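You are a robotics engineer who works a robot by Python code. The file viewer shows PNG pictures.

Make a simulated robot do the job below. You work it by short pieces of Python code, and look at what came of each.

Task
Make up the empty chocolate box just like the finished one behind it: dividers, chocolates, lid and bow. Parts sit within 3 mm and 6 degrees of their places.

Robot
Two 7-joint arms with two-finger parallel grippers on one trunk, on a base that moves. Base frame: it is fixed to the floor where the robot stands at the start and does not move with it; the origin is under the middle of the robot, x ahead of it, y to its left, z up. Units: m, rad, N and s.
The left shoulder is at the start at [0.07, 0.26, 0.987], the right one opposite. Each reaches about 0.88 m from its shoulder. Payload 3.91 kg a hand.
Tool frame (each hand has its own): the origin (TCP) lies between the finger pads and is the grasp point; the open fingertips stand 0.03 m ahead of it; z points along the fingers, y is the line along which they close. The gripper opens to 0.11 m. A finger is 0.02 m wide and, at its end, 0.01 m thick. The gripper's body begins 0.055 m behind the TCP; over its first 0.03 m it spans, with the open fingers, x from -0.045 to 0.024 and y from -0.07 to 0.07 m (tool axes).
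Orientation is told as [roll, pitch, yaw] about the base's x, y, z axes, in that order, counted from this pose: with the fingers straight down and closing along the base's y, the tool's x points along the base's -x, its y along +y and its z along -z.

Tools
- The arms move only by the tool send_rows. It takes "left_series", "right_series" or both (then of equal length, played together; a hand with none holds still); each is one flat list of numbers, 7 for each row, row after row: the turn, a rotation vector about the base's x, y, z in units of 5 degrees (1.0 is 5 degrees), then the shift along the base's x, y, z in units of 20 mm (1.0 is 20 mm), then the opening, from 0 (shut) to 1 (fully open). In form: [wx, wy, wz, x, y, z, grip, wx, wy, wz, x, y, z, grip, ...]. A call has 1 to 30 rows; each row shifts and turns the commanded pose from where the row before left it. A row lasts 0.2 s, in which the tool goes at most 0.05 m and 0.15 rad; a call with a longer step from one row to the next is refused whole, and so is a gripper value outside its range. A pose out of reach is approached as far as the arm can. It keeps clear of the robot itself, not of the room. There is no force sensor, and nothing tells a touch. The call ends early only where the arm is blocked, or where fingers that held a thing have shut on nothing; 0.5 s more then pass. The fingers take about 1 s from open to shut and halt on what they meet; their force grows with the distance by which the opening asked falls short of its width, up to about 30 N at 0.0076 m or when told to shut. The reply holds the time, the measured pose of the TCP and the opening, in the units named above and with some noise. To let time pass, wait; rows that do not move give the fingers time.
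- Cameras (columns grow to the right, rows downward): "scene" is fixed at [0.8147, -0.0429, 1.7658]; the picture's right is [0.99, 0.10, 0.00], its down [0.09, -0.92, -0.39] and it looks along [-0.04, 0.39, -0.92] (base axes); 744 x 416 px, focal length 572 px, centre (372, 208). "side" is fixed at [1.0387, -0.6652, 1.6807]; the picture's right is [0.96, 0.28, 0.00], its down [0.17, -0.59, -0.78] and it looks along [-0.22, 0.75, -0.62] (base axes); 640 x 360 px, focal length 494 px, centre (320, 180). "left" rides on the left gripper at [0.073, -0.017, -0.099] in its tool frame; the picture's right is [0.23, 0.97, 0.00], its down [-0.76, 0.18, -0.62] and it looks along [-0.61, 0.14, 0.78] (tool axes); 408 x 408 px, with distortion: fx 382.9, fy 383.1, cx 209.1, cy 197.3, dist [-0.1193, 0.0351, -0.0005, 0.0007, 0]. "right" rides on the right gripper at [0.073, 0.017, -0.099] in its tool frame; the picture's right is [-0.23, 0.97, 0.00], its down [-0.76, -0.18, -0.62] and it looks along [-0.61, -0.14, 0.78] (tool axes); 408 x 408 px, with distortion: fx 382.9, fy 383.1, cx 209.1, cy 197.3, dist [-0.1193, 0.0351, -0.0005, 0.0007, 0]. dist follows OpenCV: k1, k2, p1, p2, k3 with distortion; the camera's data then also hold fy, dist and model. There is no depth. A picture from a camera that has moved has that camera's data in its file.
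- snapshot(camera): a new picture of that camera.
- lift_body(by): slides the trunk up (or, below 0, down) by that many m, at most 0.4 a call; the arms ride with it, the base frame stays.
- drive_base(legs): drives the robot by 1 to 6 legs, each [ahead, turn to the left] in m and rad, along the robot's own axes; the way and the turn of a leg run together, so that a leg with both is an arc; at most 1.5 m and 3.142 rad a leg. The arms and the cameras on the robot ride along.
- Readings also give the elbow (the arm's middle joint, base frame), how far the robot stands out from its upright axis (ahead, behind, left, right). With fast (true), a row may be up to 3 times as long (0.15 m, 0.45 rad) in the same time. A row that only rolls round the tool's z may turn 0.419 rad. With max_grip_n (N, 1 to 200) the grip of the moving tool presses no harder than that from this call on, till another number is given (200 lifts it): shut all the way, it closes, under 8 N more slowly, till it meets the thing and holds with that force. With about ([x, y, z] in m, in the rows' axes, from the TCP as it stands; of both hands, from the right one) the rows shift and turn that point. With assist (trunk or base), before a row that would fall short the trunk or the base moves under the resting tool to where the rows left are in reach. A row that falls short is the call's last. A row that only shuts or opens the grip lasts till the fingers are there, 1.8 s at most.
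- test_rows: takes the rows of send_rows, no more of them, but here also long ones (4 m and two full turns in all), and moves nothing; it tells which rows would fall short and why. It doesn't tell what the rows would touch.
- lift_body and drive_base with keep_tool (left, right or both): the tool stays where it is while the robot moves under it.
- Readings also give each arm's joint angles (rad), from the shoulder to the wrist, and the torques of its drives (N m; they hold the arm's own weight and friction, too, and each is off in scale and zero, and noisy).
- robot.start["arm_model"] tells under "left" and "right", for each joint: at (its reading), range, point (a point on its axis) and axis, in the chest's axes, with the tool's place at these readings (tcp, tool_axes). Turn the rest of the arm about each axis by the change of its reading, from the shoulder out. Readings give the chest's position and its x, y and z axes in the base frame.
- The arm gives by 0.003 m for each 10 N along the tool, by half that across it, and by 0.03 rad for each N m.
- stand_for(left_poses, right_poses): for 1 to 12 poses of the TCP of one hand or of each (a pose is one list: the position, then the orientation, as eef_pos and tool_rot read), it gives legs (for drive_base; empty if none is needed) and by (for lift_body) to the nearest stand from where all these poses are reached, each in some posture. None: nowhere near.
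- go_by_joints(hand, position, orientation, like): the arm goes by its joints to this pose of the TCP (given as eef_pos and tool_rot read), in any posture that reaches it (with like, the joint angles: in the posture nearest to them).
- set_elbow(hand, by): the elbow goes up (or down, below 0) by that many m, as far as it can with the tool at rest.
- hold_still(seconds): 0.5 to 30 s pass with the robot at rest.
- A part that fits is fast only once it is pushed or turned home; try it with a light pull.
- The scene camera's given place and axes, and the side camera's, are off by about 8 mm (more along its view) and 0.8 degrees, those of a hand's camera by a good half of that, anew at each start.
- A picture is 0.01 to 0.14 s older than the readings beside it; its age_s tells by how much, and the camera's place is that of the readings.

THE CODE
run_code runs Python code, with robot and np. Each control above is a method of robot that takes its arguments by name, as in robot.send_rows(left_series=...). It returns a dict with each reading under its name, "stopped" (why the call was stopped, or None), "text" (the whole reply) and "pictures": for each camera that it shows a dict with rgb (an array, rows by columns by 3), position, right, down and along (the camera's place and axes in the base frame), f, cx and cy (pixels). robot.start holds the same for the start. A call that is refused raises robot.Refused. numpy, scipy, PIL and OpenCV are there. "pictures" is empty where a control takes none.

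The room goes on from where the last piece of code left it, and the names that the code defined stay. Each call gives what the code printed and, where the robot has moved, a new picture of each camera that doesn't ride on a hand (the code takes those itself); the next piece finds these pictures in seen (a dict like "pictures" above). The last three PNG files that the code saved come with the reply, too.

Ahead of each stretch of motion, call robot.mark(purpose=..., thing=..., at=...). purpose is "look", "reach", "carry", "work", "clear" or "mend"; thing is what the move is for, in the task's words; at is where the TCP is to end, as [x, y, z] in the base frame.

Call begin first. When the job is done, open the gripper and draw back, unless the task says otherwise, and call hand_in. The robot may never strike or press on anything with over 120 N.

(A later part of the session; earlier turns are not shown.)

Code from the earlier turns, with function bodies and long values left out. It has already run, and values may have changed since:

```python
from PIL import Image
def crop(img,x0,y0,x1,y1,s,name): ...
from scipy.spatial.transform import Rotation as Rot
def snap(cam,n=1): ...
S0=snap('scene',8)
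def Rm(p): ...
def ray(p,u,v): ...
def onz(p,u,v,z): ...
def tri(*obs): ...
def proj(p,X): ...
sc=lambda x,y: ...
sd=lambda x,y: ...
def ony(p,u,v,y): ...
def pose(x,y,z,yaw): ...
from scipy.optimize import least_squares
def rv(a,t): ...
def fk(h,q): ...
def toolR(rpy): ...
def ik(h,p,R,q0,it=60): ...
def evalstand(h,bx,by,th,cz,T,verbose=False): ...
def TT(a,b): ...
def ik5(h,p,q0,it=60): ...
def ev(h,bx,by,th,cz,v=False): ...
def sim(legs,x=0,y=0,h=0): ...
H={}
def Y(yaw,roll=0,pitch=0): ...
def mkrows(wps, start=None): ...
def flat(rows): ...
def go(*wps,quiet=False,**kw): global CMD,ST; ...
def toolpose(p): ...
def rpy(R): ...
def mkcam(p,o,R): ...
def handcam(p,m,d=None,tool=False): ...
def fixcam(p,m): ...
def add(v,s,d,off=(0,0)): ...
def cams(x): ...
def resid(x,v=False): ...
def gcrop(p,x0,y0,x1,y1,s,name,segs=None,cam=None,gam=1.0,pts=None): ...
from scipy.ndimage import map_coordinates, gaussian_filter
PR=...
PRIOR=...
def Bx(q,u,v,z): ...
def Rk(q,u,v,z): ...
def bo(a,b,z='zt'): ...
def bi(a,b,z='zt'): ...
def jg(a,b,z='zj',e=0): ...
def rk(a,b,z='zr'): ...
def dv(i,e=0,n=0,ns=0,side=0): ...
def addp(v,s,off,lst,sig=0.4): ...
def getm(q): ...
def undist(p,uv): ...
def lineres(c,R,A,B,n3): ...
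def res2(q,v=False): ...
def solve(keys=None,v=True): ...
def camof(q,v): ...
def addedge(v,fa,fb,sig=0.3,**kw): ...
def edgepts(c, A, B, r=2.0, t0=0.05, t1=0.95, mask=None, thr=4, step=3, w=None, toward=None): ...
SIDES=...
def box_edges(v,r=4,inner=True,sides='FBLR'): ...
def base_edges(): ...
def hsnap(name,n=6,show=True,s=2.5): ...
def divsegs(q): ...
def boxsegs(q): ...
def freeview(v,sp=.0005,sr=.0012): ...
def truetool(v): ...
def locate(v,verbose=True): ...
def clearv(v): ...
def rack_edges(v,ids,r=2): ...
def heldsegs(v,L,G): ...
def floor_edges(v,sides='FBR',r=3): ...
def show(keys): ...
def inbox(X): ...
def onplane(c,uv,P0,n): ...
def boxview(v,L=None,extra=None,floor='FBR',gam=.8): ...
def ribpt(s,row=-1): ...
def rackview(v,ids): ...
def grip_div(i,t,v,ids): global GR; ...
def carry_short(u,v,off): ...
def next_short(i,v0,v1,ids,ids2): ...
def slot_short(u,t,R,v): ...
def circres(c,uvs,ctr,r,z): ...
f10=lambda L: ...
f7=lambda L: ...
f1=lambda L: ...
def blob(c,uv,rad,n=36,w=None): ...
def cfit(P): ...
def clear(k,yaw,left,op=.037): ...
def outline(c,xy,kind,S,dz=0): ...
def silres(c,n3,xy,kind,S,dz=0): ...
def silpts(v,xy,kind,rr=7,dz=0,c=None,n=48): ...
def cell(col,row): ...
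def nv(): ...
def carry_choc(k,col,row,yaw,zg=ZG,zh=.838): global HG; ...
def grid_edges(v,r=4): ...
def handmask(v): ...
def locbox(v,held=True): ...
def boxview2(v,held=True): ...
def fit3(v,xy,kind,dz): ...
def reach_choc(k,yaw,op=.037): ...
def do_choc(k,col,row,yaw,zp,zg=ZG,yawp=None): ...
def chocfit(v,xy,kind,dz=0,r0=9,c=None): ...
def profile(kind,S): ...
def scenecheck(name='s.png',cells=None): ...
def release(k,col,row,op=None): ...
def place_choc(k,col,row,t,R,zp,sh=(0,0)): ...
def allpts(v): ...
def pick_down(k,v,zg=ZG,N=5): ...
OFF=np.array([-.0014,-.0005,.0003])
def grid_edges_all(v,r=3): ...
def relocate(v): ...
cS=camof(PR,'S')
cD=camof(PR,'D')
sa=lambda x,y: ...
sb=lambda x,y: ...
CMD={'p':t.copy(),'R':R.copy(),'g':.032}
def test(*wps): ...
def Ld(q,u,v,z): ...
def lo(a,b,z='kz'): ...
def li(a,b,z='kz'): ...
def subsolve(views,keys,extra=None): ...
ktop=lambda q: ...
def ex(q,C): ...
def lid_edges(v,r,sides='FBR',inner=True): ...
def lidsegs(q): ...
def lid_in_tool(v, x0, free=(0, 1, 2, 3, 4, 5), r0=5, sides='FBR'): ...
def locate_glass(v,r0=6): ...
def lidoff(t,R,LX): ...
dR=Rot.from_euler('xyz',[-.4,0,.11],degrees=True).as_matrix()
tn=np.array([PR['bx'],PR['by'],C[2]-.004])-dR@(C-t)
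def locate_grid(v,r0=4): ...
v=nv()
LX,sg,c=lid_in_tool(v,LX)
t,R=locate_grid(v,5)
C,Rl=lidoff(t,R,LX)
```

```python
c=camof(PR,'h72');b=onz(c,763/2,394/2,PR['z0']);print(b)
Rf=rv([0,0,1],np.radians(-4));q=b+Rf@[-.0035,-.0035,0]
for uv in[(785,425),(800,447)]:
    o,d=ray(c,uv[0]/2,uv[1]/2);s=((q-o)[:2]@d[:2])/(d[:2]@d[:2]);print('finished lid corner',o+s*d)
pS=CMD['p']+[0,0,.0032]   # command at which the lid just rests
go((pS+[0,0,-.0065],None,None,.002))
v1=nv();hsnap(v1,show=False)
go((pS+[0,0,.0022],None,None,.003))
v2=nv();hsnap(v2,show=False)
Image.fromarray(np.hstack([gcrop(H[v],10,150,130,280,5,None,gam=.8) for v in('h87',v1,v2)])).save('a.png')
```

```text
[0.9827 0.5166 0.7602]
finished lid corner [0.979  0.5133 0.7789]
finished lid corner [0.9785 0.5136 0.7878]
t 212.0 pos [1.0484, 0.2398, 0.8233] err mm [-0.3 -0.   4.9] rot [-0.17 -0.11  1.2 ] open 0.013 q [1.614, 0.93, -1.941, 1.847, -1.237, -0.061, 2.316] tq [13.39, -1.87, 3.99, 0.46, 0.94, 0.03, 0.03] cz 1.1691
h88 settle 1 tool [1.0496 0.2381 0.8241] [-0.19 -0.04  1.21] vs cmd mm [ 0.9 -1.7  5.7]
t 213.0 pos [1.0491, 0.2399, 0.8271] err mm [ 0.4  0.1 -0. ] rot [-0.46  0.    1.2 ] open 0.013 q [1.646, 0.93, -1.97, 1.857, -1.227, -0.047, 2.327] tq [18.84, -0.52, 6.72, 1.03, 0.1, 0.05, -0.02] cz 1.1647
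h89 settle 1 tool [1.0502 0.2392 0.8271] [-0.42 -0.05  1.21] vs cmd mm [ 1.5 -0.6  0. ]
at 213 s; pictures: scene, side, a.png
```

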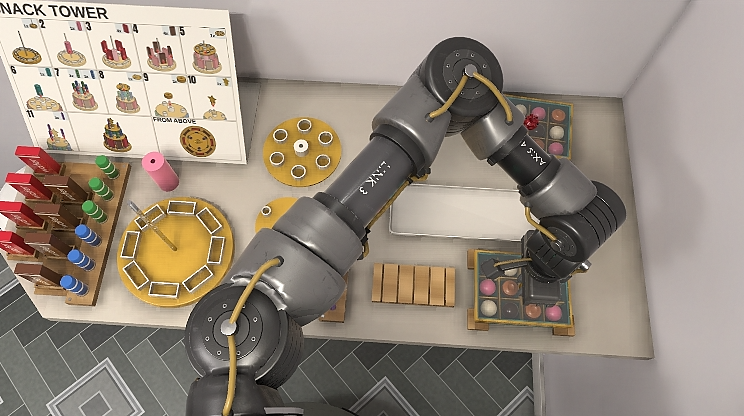

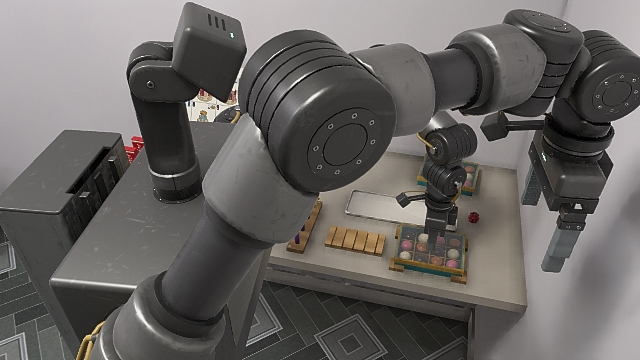

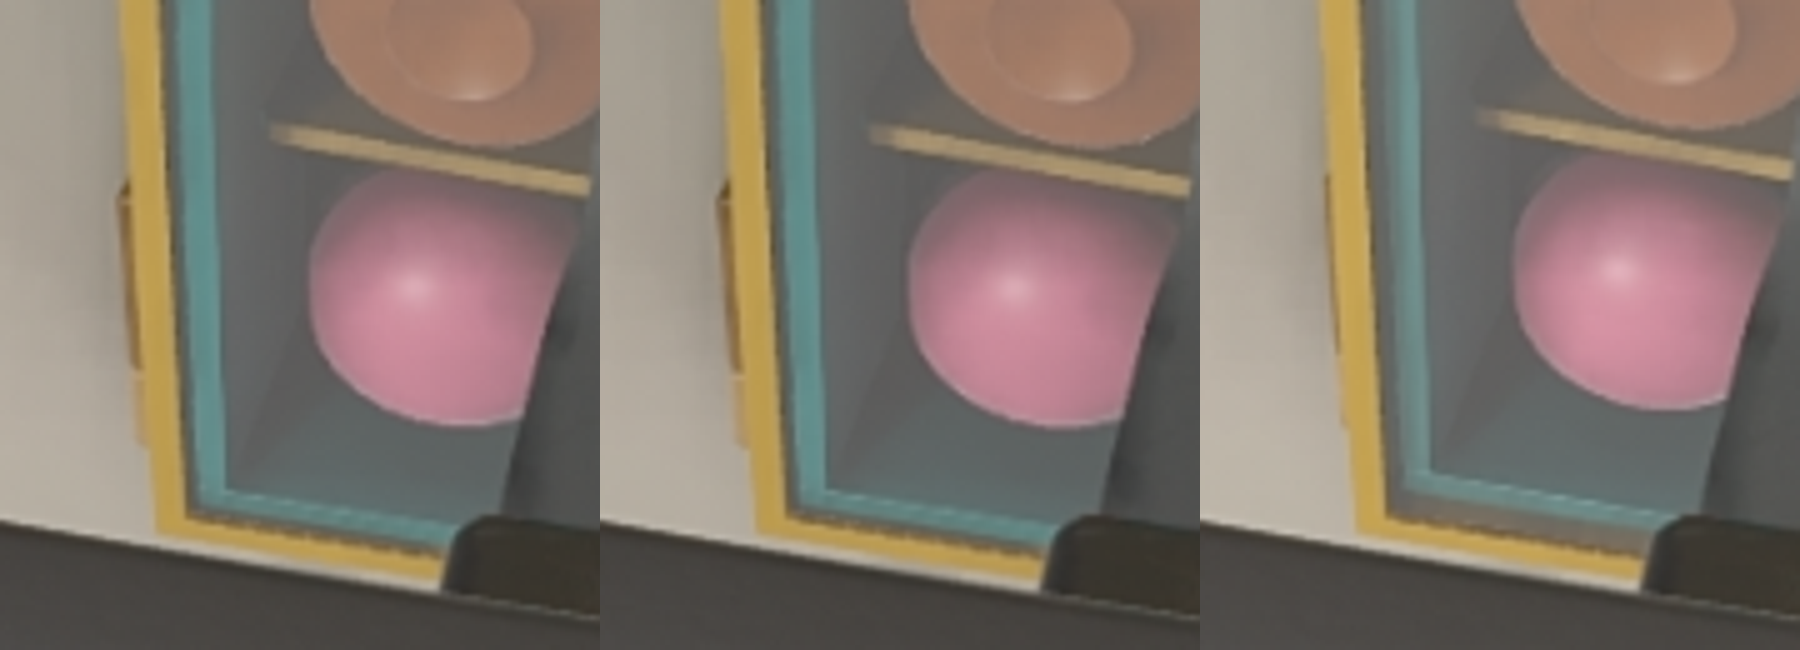

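```python
go((pS+[0,0,-.002],None,None,.002))
def bowcrop(c,X,half,size=400,gam=.6,up=None):
    # view rectified onto the horizontal plane through X, x to the right, y up
    g=np.linspace(-half,half,size);P=np.stack([X[0]+g[None,:]+0*g[:,None],X[1]-g[:,None]+0*g[None,:],np.full((size,size),X[2])],-1).reshape(-1,3);uv=proj(c,P)-.5
    im=np.stack([map_coordinates(c['frgb'][...,k],[uv[:,1],uv[:,0]],order=3) for k in range(3)],-1).reshape(size,size,3)
    return (255*(np.clip(im,0,255)/255)**gam).astype(np.uint8)
BW0=np.array([1.148,.402,.775]);ims=[]
for v in('h55','h69','h30','h10','h84','h0'):
    u=proj(camof(PR,v),BW0)[0];s=40 if v!='h0' else 16;x0,y0=int(u[0]-s),int(u[1]-s);ims.append(gcrop(H[v],x0,y0,x0+2*s,y0+2*s,240/s,None,gam=.6));print(v,x0,y0,240/s)
Image.fromarray(np.vstack([np.hstack(ims[:3]),np.hstack(ims[3:])])).save('a.png')
S1=snap('scene',20);FB=np.array([1.063,.572,.807])
ims=[[bowcrop(c,X,.026) for c in(camof(PR,'h0'),cS,cD)] for X in(BW0,FB)]
Image.fromarray(np.vstack([np.hstack(i) for i in ims])).save('b.png')
```

```text
t 213.7 pos [1.0498, 0.2385, 0.8243] err mm [ 1.1 -1.3  1.4] rot [-0.34 -0.17  1.2 ] open 0.013 q [1.639, 0.93, -1.97, 1.857, -1.223, -0.052, 2.327] tq [17.19, -0.96, 5.64, 0.85, 0.28, 0.0, 0.07] cz 1.1649
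h55 292 110 6.0
h69 355 31 6.0
h30 283 164 6.0
h10 320 248 6.0
h84 354 246 6.0
h0 248 141 15.0
at 214 s; pictures: scene, side, a.png, b.png
```

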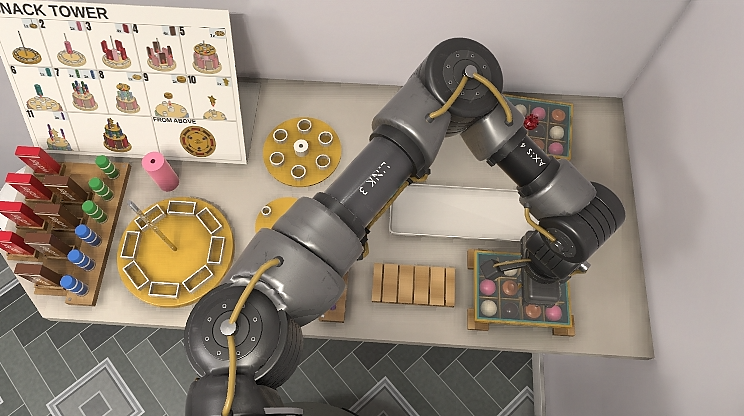

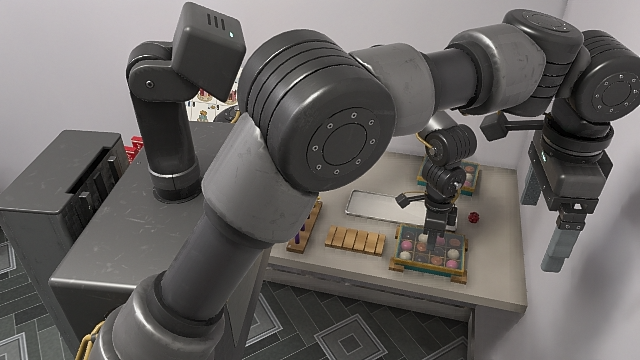

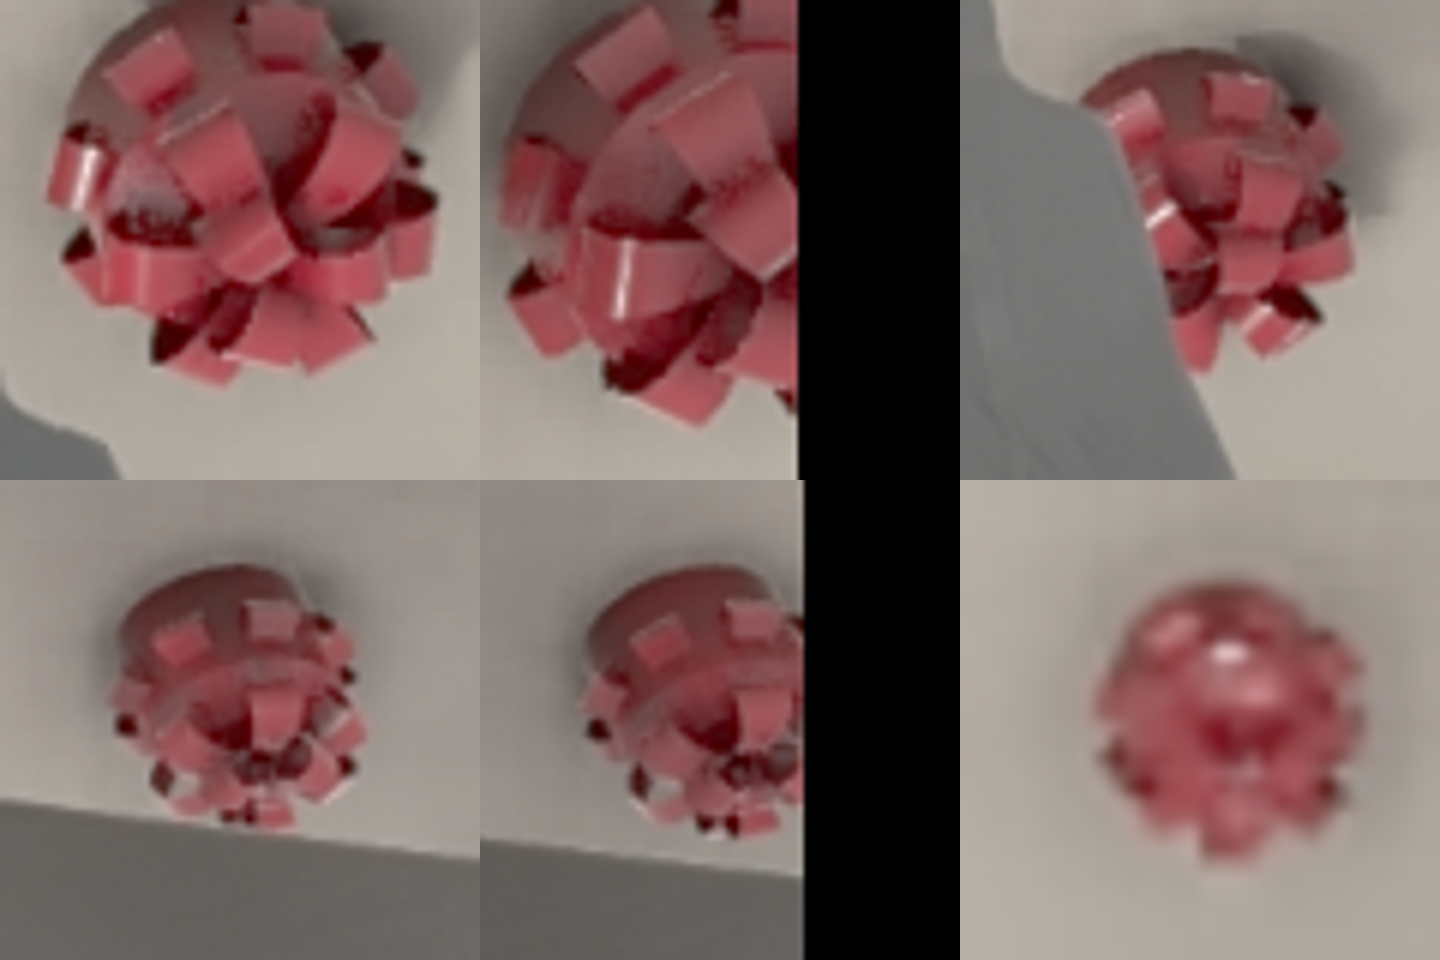

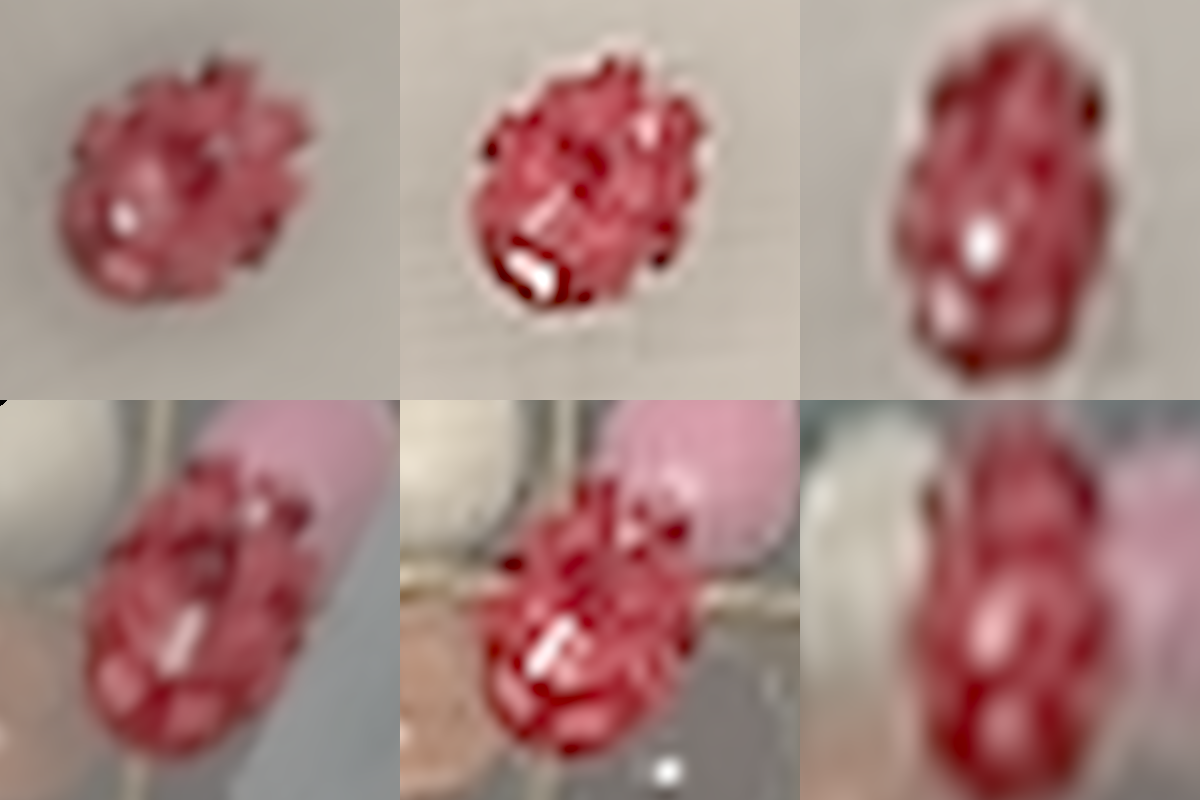

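```python
BD=[('h10',(320,248),[(121,150),(150,115),(200,92),(245,86),(285,100)]),('h30',(283,164),[(125,100),(170,62),(230,48),(290,60)]),('h55',(292,110),[(66,115),(90,62),(135,18)]),('h69',(355,31),[(20,140),(50,70),(110,15)]),('h84',(354,246),[(108,152),(140,115),(190,93),(240,86),(280,102)])]
s=least_squares(lambda x:np.concatenate([circres(camof(PR,v),np.array(o)+np.array(L)/6,x[:2],x[2],PR['z0']) for v,o,L in BD]),[1.148,.402,.013],x_scale=1e-3);print(s.x,s.fun.round(1));BOW=s.x
p0=CMD['p'];robot.mark(purpose='clear',thing='lid',at=[p0[0],p0[1],.85])
go((p0+[0,0,.001],None,None),(None,None,.024),([*p0[:2],.85],None,None,.014))
vK=nv();hsnap(vK,show=False);freeview(vK);PR[f'{vK}_1']-=.0008;PR[f'{vK}_0']+=.0006;PR[f'{vK}_2']+=.0006;t,R=locate_grid(vK,5)
LK,sg,c=lid_in_tool(vK,np.r_[R.T@(Bx(PR,0,0,.7922)-t),LX[3:]]);C,Rl=lidoff(t,R,LK)
gcrop(H[vK],0,0,408,300,3,'a.png',sg,c,gam=.8,pts=allpts(vK))
robot.mark(purpose='reach',thing='bow',at=[*BOW[:2],.796])
W=[([BOW[0]-.008,BOW[1]-.012,.85],-45,.046,.04),([*(BOW[:2]+OFF[:2]),.832],None,None,.015)]
assert test(*W,([*BOW[:2],.795],None,None))
go(*W);vB=nv();hsnap(vB,s=3);freeview(vB)
```

```text
[1.1489 0.4034 0.0123] [-0.2 -0.1 -0.3 -0.4 -1.1  0.3  0.6  0.1 -0.5  0.2  0.6  1.   0.3  0.6  0.4  0.2  0.3 -0.3 -0.5 -1.3]
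t 215.1 pos [1.0492, 0.2388, 0.8495] err mm [ 0.5 -1.  -0.5] rot [-0.34 -0.17  1.2 ] open 0.0238 q [1.689, 0.942, -1.946, 1.887, -1.279, -0.017, 2.346] tq [18.7, -1.8, 6.73, 0.68, 0.01, 0.07, 0.03] cz 1.1648
h90 settle 1 tool [1.0495 0.2385 0.8503] [-0.43  0.04  1.24] vs cmd mm [ 0.8 -1.3  0.3]
edges [(8, -0.17), (7, -0.27), (6, -0.67), (8, -0.55), (7, -0.44), (6, -0.4), (5, -0.17), (4, 0.32), (20, -0.66), (10, 1.37), (17, 0.09), (6, 0.1), (8, -0.07), (7, -0.02), (7, -0.49), (8, -0.39), (7, -0.3), (3, -0.11), (3, -0.05), (20, 0.32), (19, -0.7), (13, 1.36), (17, 0.12), (6, -0.04), (63, 0.1), (10, -0.21), (56, 0.08)]
h90 true tool [1.0496 0.2389 0.8507] [-0.36 -0.12  1.25] vs cmd [ 0.9 -0.9  0.7] vs prior [ 0.3  0.3  0.8  0.4 -0.8  0.4]
lid in tool mm [ 0.   -0.33 59.01] deg [-0.71  0.07 -0.59] [('F', 0, 88, np.float64(-0.01)), ('F', 1, 82, np.float64(0.01)), ('B', 0, 62, np.float64(-0.09)), ('B', 1, 59, np.float64(0.1)), ('R', 0, 21, np.float64(0.29)), ('R', 1, 20, np.float64(-0.3))]
lid in box mm [ -0.25  -0.6  791.69] deg [ 0.34 -0.04 -0.09]
every row is in reach
t 217.2 pos [1.1474, 0.4025, 0.8314] err mm [-0.1 -0.4 -0.6] rot [  0.17  -0.17 -45.32] open 0.0456 q [1.642, 0.733, -2.173, 0.918, -1.14, 0.37, 0.859] tq [24.51, -0.31, 4.06, -1.37, 0.09, -0.08, 0.09] cz 1.1681
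h91 settle 1 tool [1.1477 0.4037 0.832 ] [  0.2   -0.12 -45.21] vs cmd mm [0.2 0.8 0. ]
at 217 s; pictures: scene, side, a.png, h91.png
```

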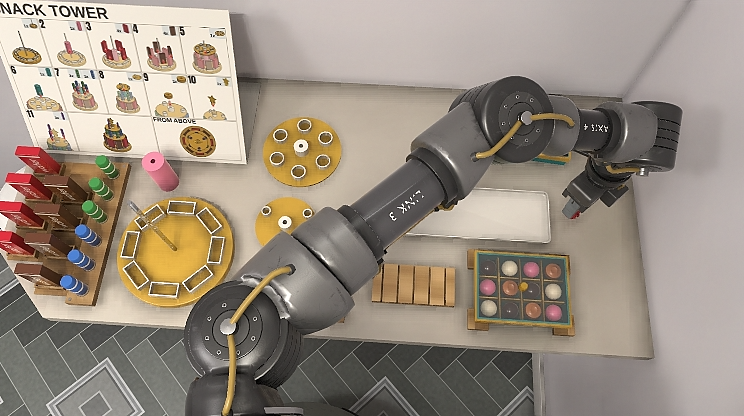

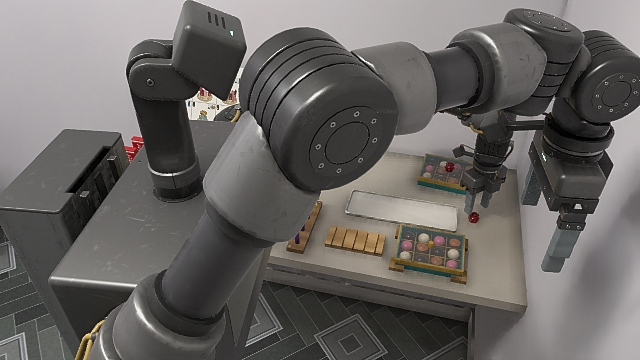

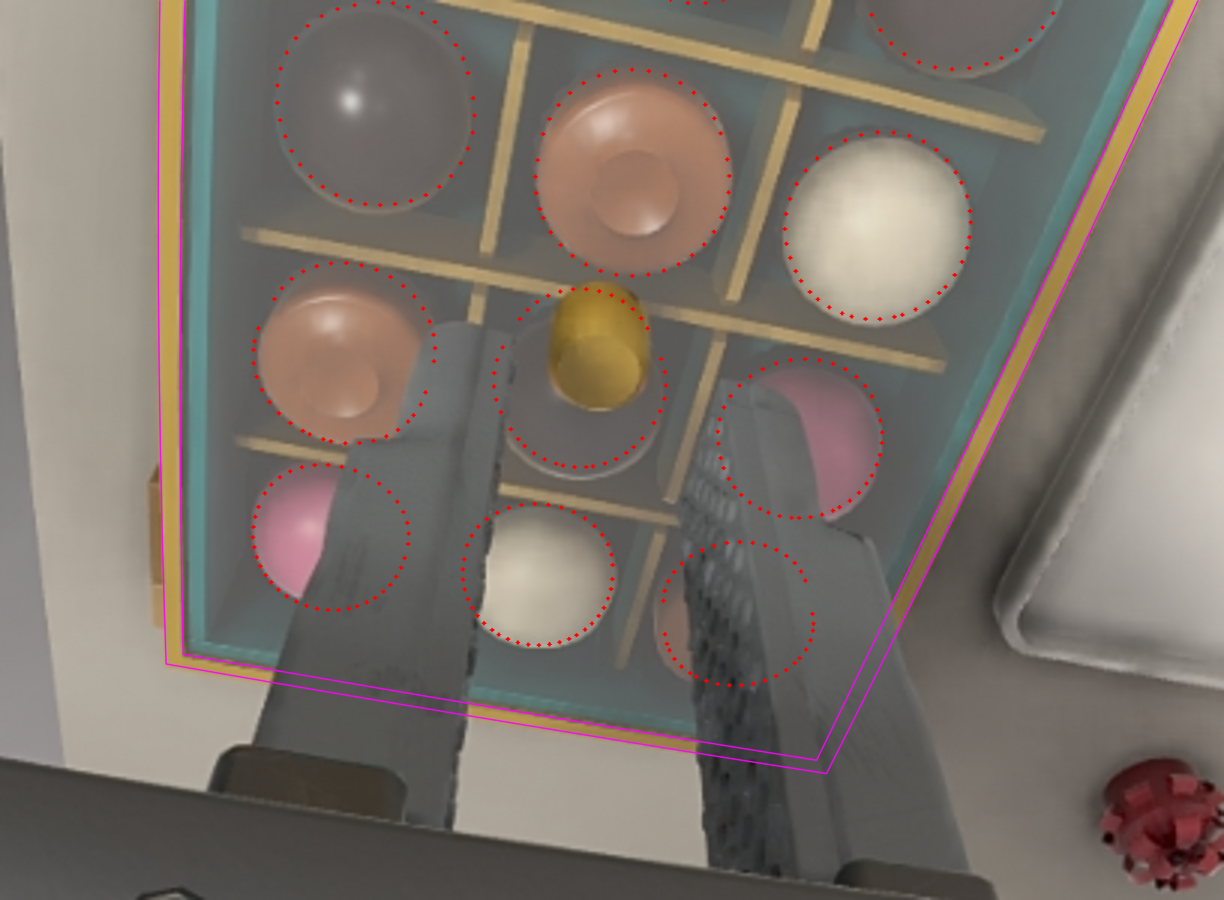

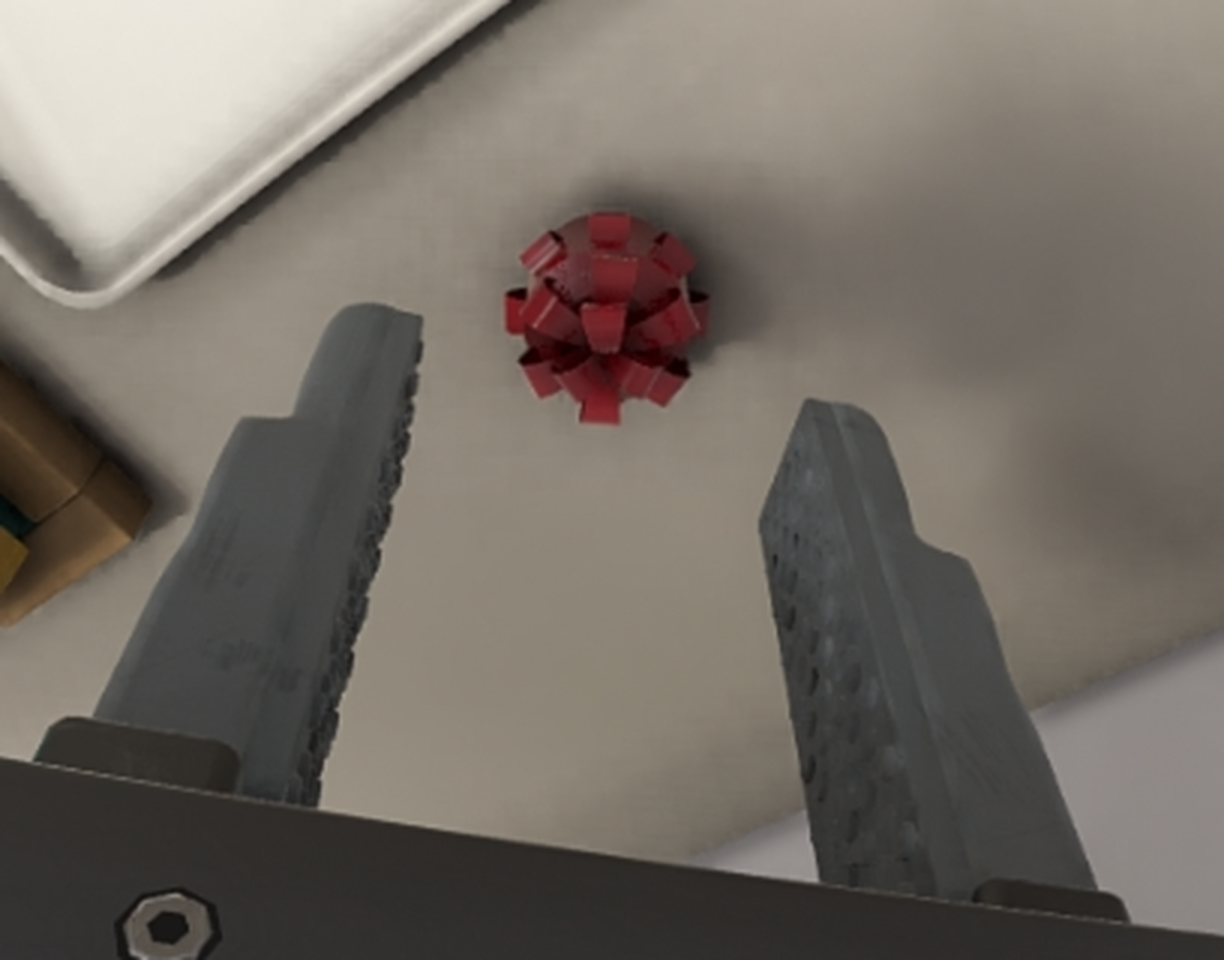

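```python
def circ(xy,r,z,n=40): a=np.linspace(0,2*np.pi,n,endpoint=False);return np.c_[xy[0]+r*np.cos(a),xy[1]+r*np.sin(a),a*0+z]
c=camof(PR,vB)
gcrop(H[vB],160,60,250,150,11,'a.png',gam=.55,pts=np.vstack([proj(c,circ(BOW,BOW[2],z)) for z in(PR['z0'],PR['z0']+.017)]))
ims=[bowcrop(camof(PR,v),np.r_[BOW[:2],.781],.024,450) for v in(vB,'h55','h0')]
# the finished bow, with the base circle found from its near edge
ims2=[bowcrop(c_,np.r_[1.0645,.573+dy,.8125],.024,450) for c_,dy in((camof(PR,'h0'),0),(cS,0))]+[bowcrop(cS,np.r_[BOW[:2]+[0,.0025],.781],.024,450)]
Image.fromarray(np.vstack([np.hstack(ims),np.hstack(ims2)])).save('b.png')
```

```text
at 217 s; pictures: a.png, b.png
```

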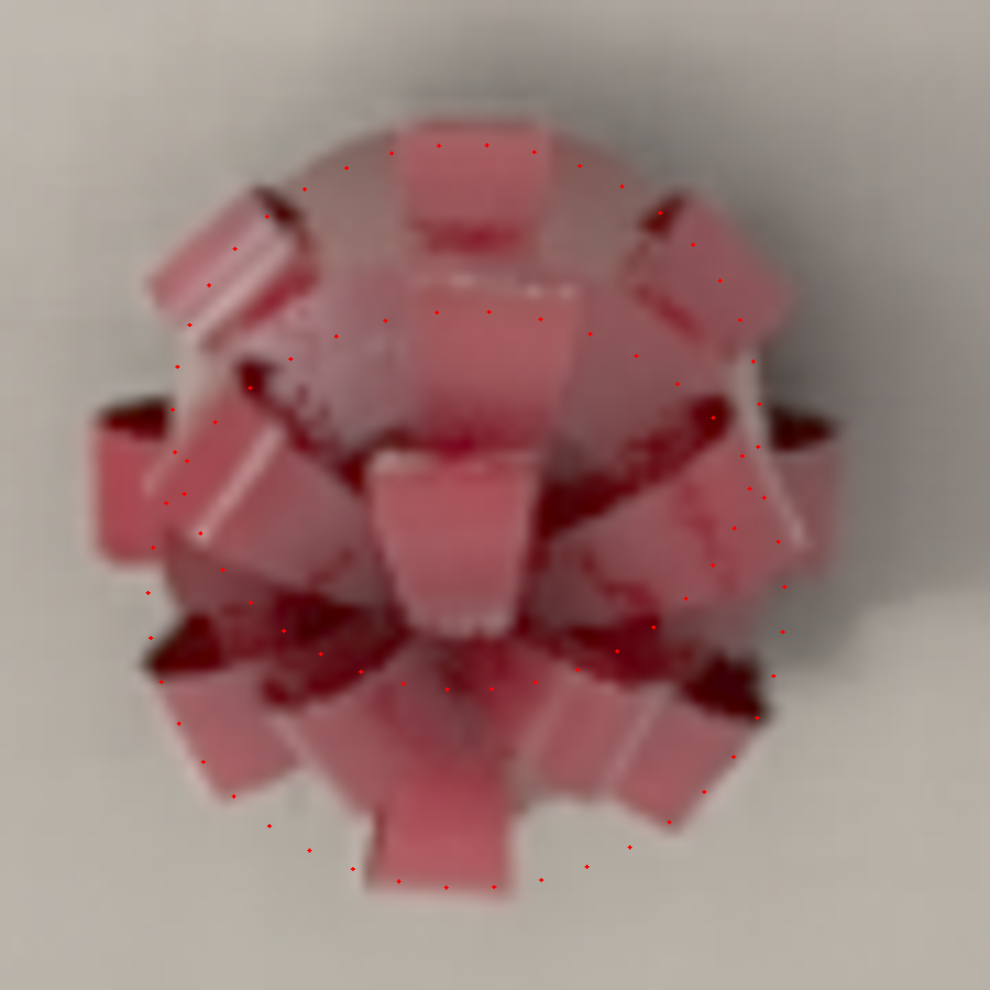

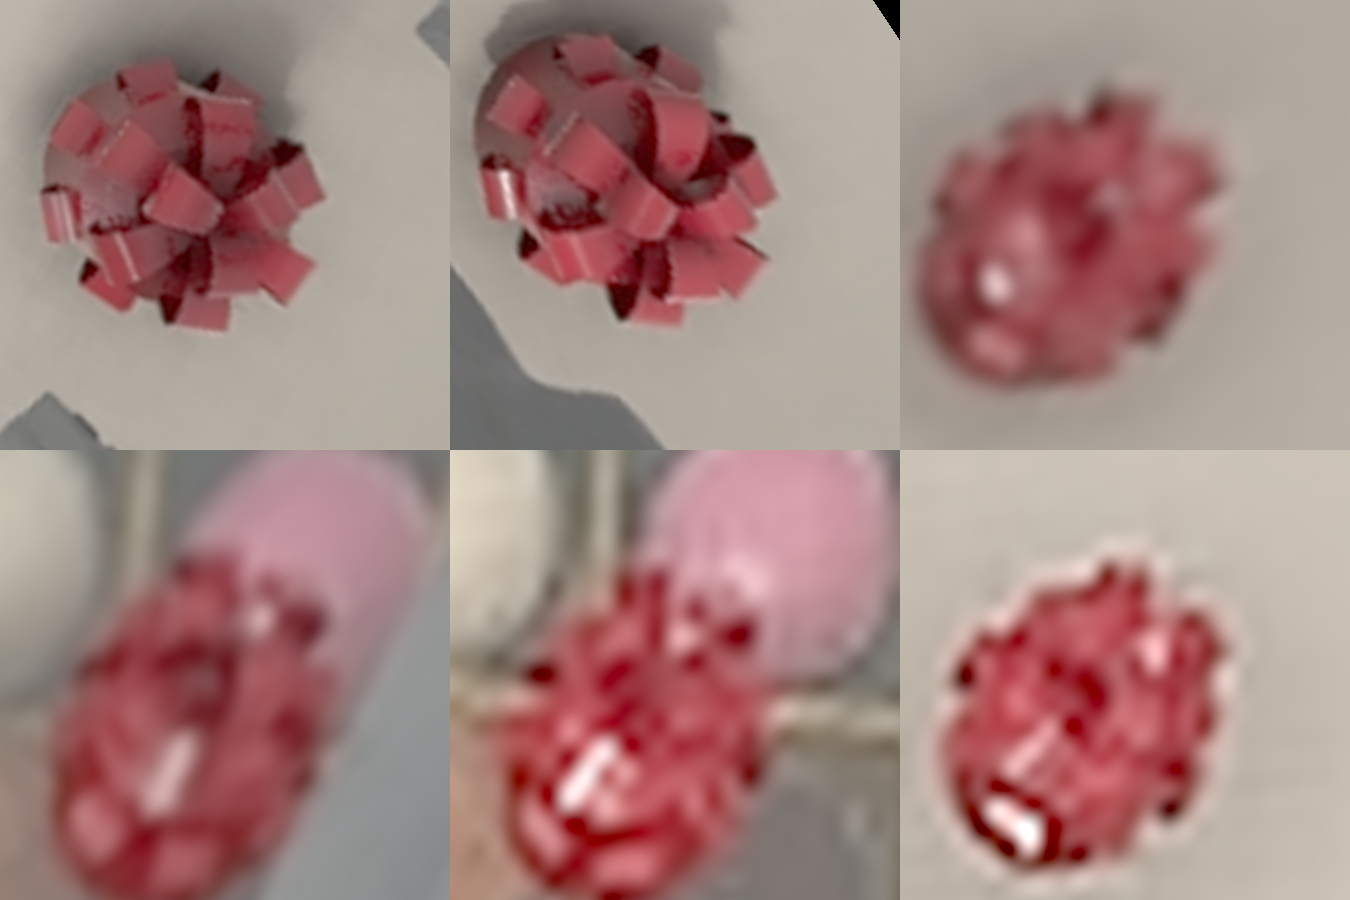

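```python
import inspect
c=camof(PR,vB);t,R=truetool(vB);print(t,rpy(R))
uv=proj(c,np.array([[BOW[0],BOW[1],0.77]]))[0];print(uv)
x0,y0=int(uv[0]-60),int(uv[1]-60)
gcrop(H[vB],x0,y0,x0+120,y0+120,8,'a.png',gam=0.7)
gcrop(H[vB],0,0,408,408,2.4,'b.png',gam=0.8)
```

```text
[1.1475 0.4031 0.8317] [  0.1853  -0.1473 -45.2672]
[202.4139 108.1848]
at 217 s; pictures: a.png, b.png
```

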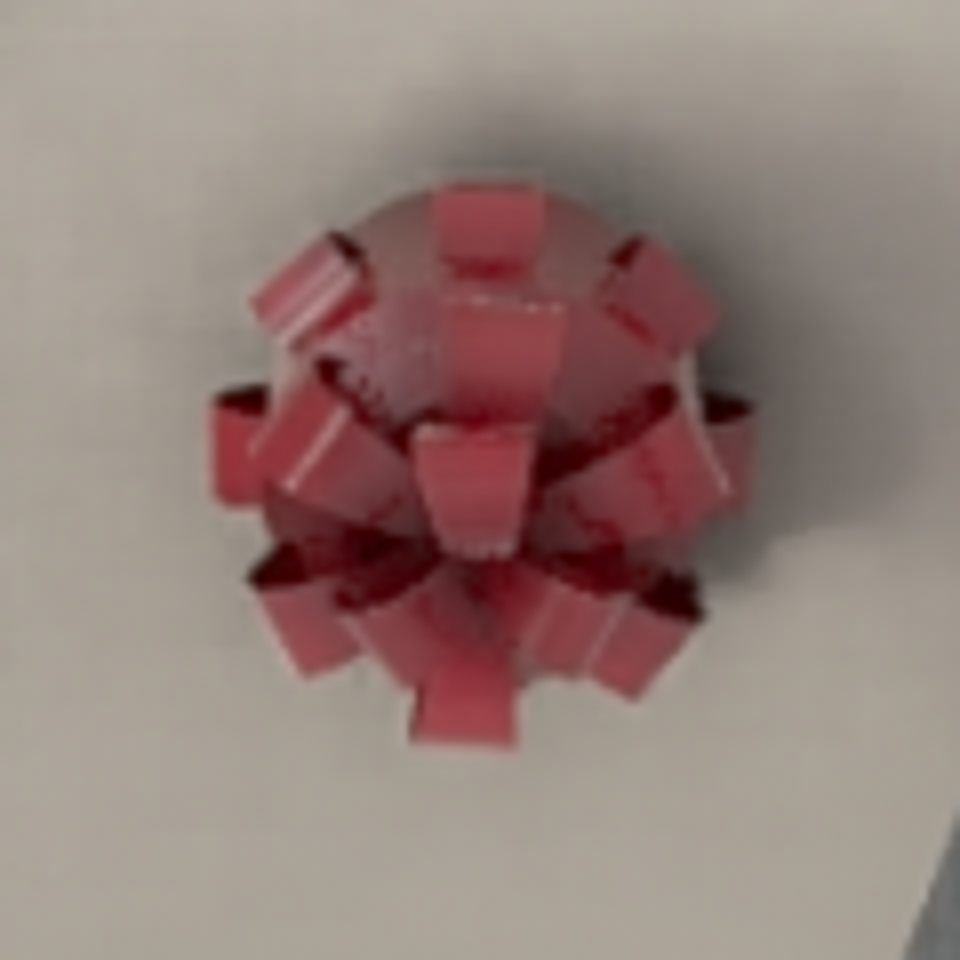

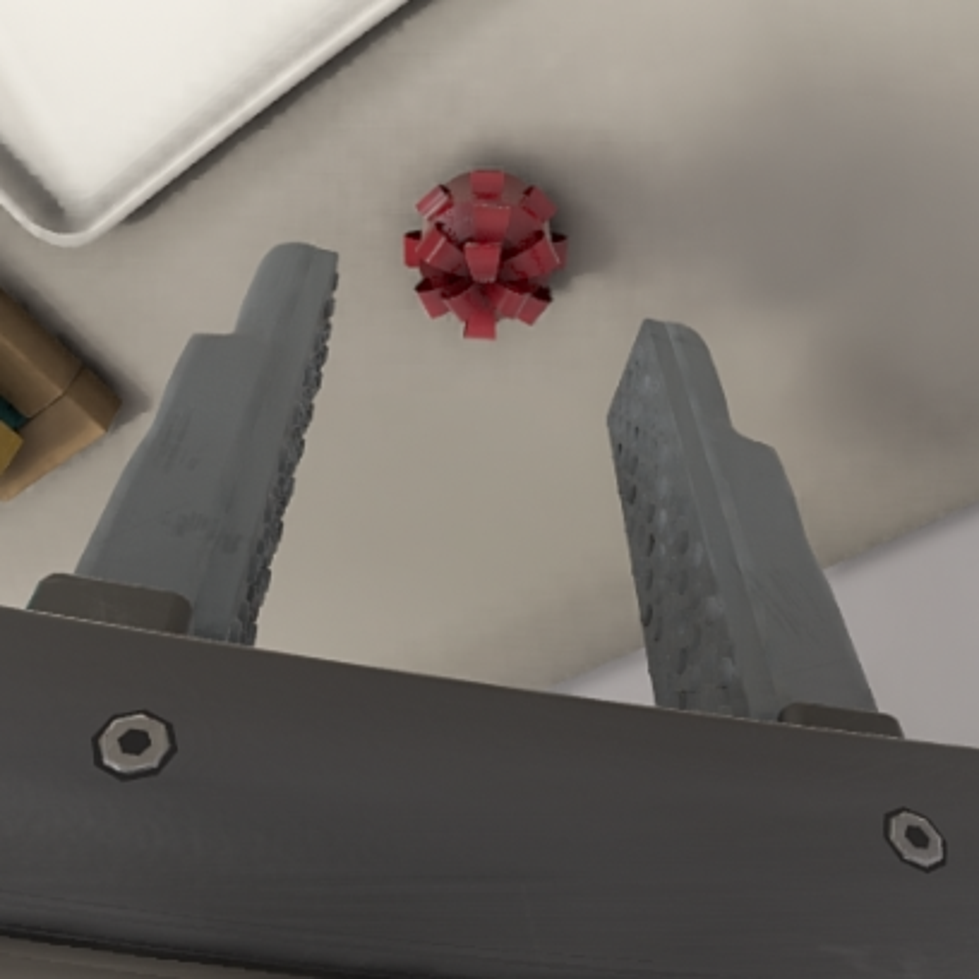

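```python
print(FB)
FBp=np.array(FB).ravel()[:3] if np.size(FB)>=3 else np.r_[FB,0.805]
out=[]
for v in H:
    try: c=camof(PR,v)
    except Exception as e: continue
    d=FBp-np.array(c['position']);
    if d@np.array(c['along'])<0.05: continue
    ang=np.degrees(np.arccos(d@np.array(c['along'])/np.linalg.norm(d)))
    uv=proj(c,FBp[None])[0]
    if ang<40 and 0<uv[0]<408 and 0<uv[1]<300: out.append((round(np.linalg.norm(d),3),v,uv.round(0)))
out.sort(key=lambda x:x[0]);print(out)
```

```text
[1.063 0.572 0.807]
[(np.float64(0.661), 'h0', array([385., 163.]))]
at 217 s; pictures: none, as the robot has not moved
```

```python
S2=snap('scene',20)
ims=[]
for S,X in ((S2,FBp),(S1,np.array([BOW[0],BOW[1],.777])),(S0,np.array([BOW[0],BOW[1],.777]))):
    uv=proj(S,X[None])[0];x0,y0=int(uv[0]-16),int(uv[1]-16);print(uv)
    a=S['frgb'] if 'frgb' in S else S['rgb'].astype(float)
    im=Image.fromarray(np.clip(a[y0:y0+32,x0:x0+32],0,255).astype(np.uint8)).resize((512,512),Image.LANCZOS);ims.append(np.array(im))
Image.fromarray(np.hstack(ims)).save('a.png')
```

```text
[530.5837 121.4482]
[573.2939 211.1167]
[573.2939 211.1167]
at 217 s; pictures: a.png
```

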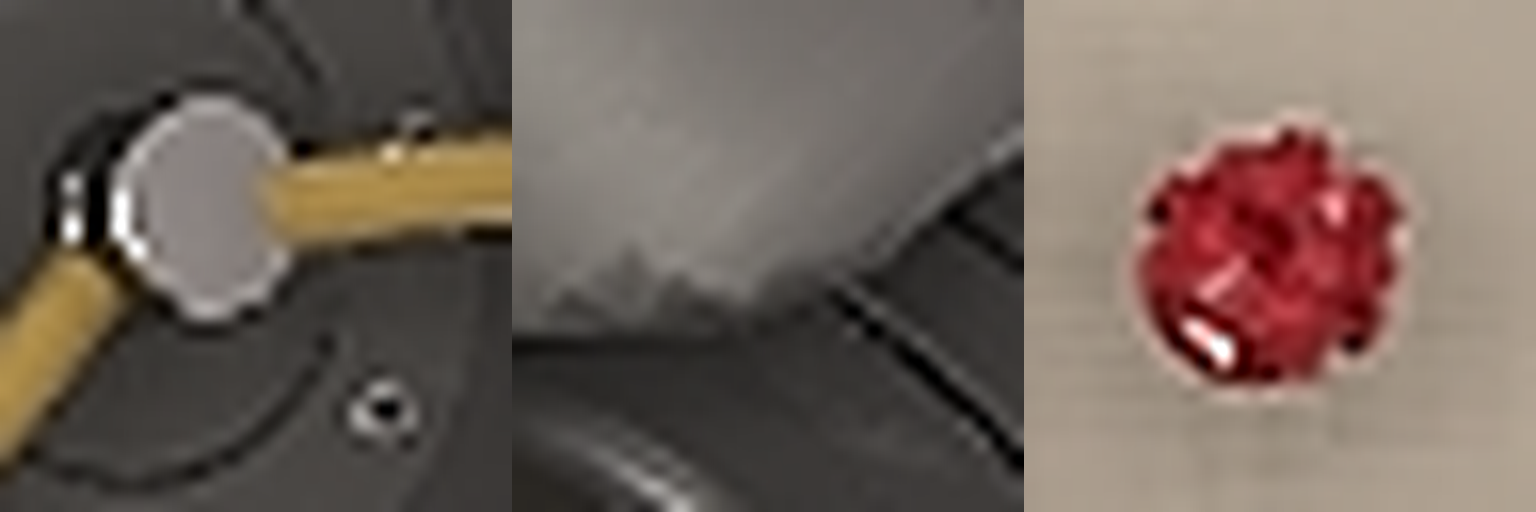

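```python
pg=np.array([1.1484,0.4037,0.7948])
W=[(pg,-45,0.046,0.012)]
assert test(*W)
robot.mark(purpose='reach',thing='bow',at=pg.tolist())
go(*W)
go((None,None,0.0,0.02),max_grip_n=20)
vG=nv();hsnap(vG,show=False);freeview(vG)
gcrop(H[vG],110,90,330,310,4.5,'a.png',gam=0.7)
```

```text
every row is in reach
t 219.1 pos [1.1499, 0.4049, 0.7952] err mm [1.5 1.2 0.4] rot [  0.23  -0.29 -45.32] open 0.0456 q [1.555, 0.702, -2.168, 0.841, -1.082, 0.379, 0.846] tq [24.35, -0.03, 3.02, -1.78, 0.01, 0.02, 0.04] cz 1.1681
t 221.0 pos [1.1503, 0.4049, 0.7956] err mm [1.9 1.2 0.8] rot [  0.23  -0.29 -45.32] open 0.0265 q [1.555, 0.702, -2.166, 0.84, -1.082, 0.38, 0.845] tq [22.38, 0.9, 3.12, -1.27, -0.1, 0.09, 0.09] cz 1.1681
h92 settle 1 tool [1.1498 0.4033 0.7958] [  0.09  -0.2  -45.16] vs cmd mm [ 1.4 -0.4  1. ]
at 221 s; pictures: scene, side, a.png
```

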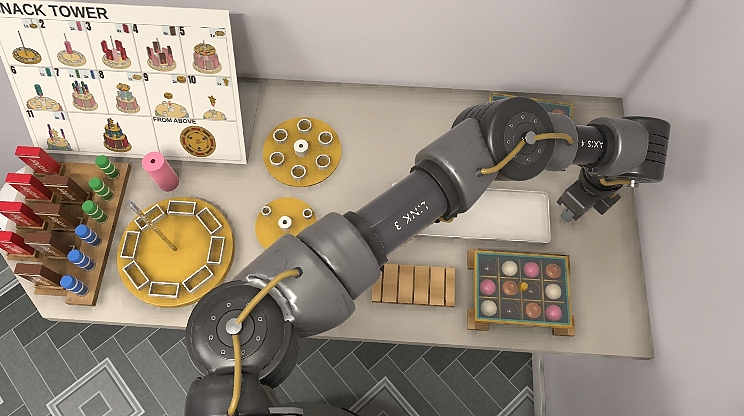

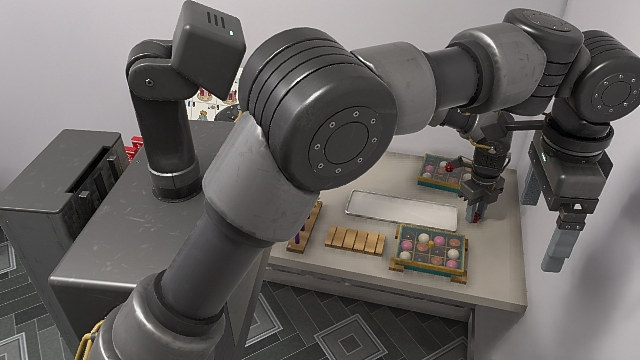

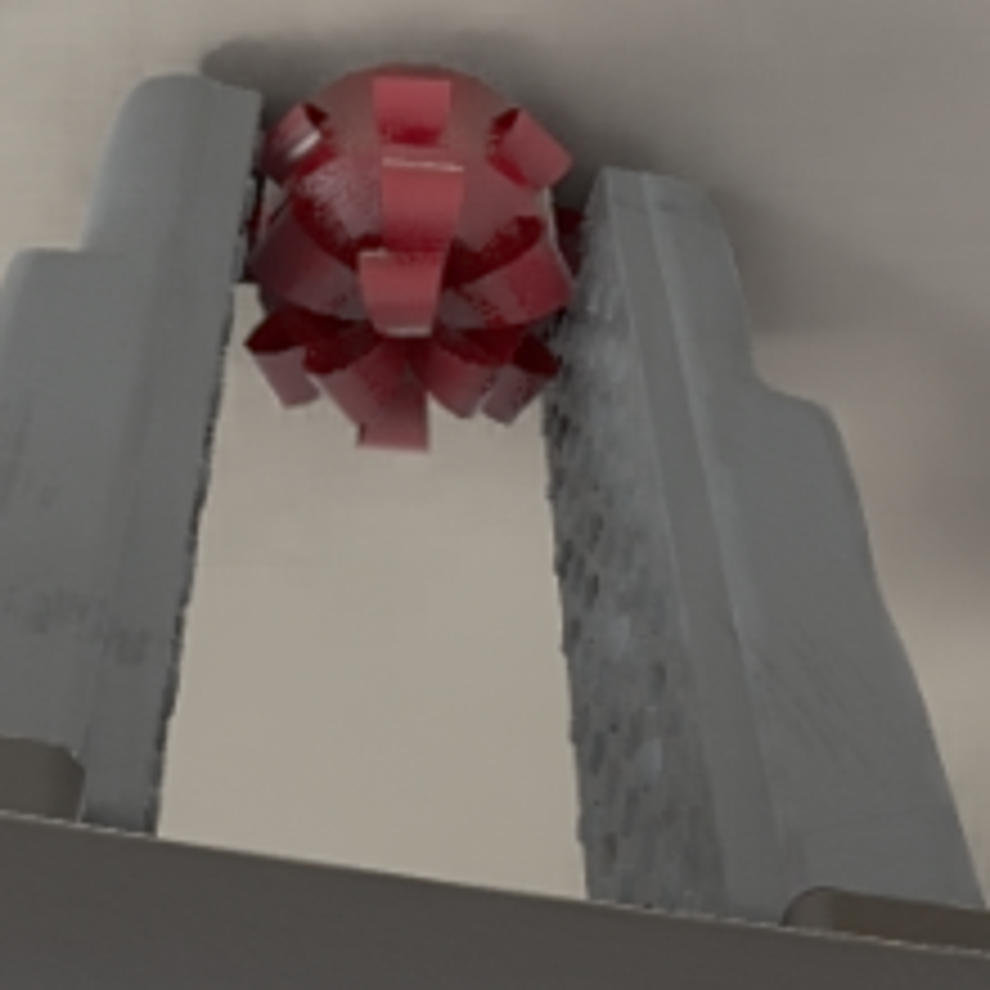

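```python
from scipy.ndimage import map_coordinates
def redmap(v):
    a=H[v]['frgb'];return (a[...,0]-a[...,1])/(a[...,0]+a[...,1]+10)
ims=[]
for v,(x0,y0) in ((vB,(157,63)),(vG,(157,100))):
    m=redmap(v);im=np.clip(m*500,0,255).astype(np.uint8)
    a=np.array(Image.fromarray(im).crop((x0,y0,x0+90,y0+95)).resize((720,760),Image.BICUBIC));ims.append(np.dstack([a]*3))
Image.fromarray(np.hstack(ims)).save('a.png')
ims=[gcrop(H[v],x0,y0,x0+90,y0+95,8,None,gam=.55) for v,(x0,y0) in ((vB,(157,63)),(vG,(157,100)))]
Image.fromarray(np.hstack(ims)).save('b.png')
print(truetool(vG))
```

```text
(array([1.15  , 0.4041, 0.7957]), array([[-0.7041,  0.71  ,  0.005 ],
       [ 0.71  ,  0.7042, -0.0011],
       [-0.0043,  0.0028, -1.    ]]))
at 221 s; pictures: a.png, b.png
```

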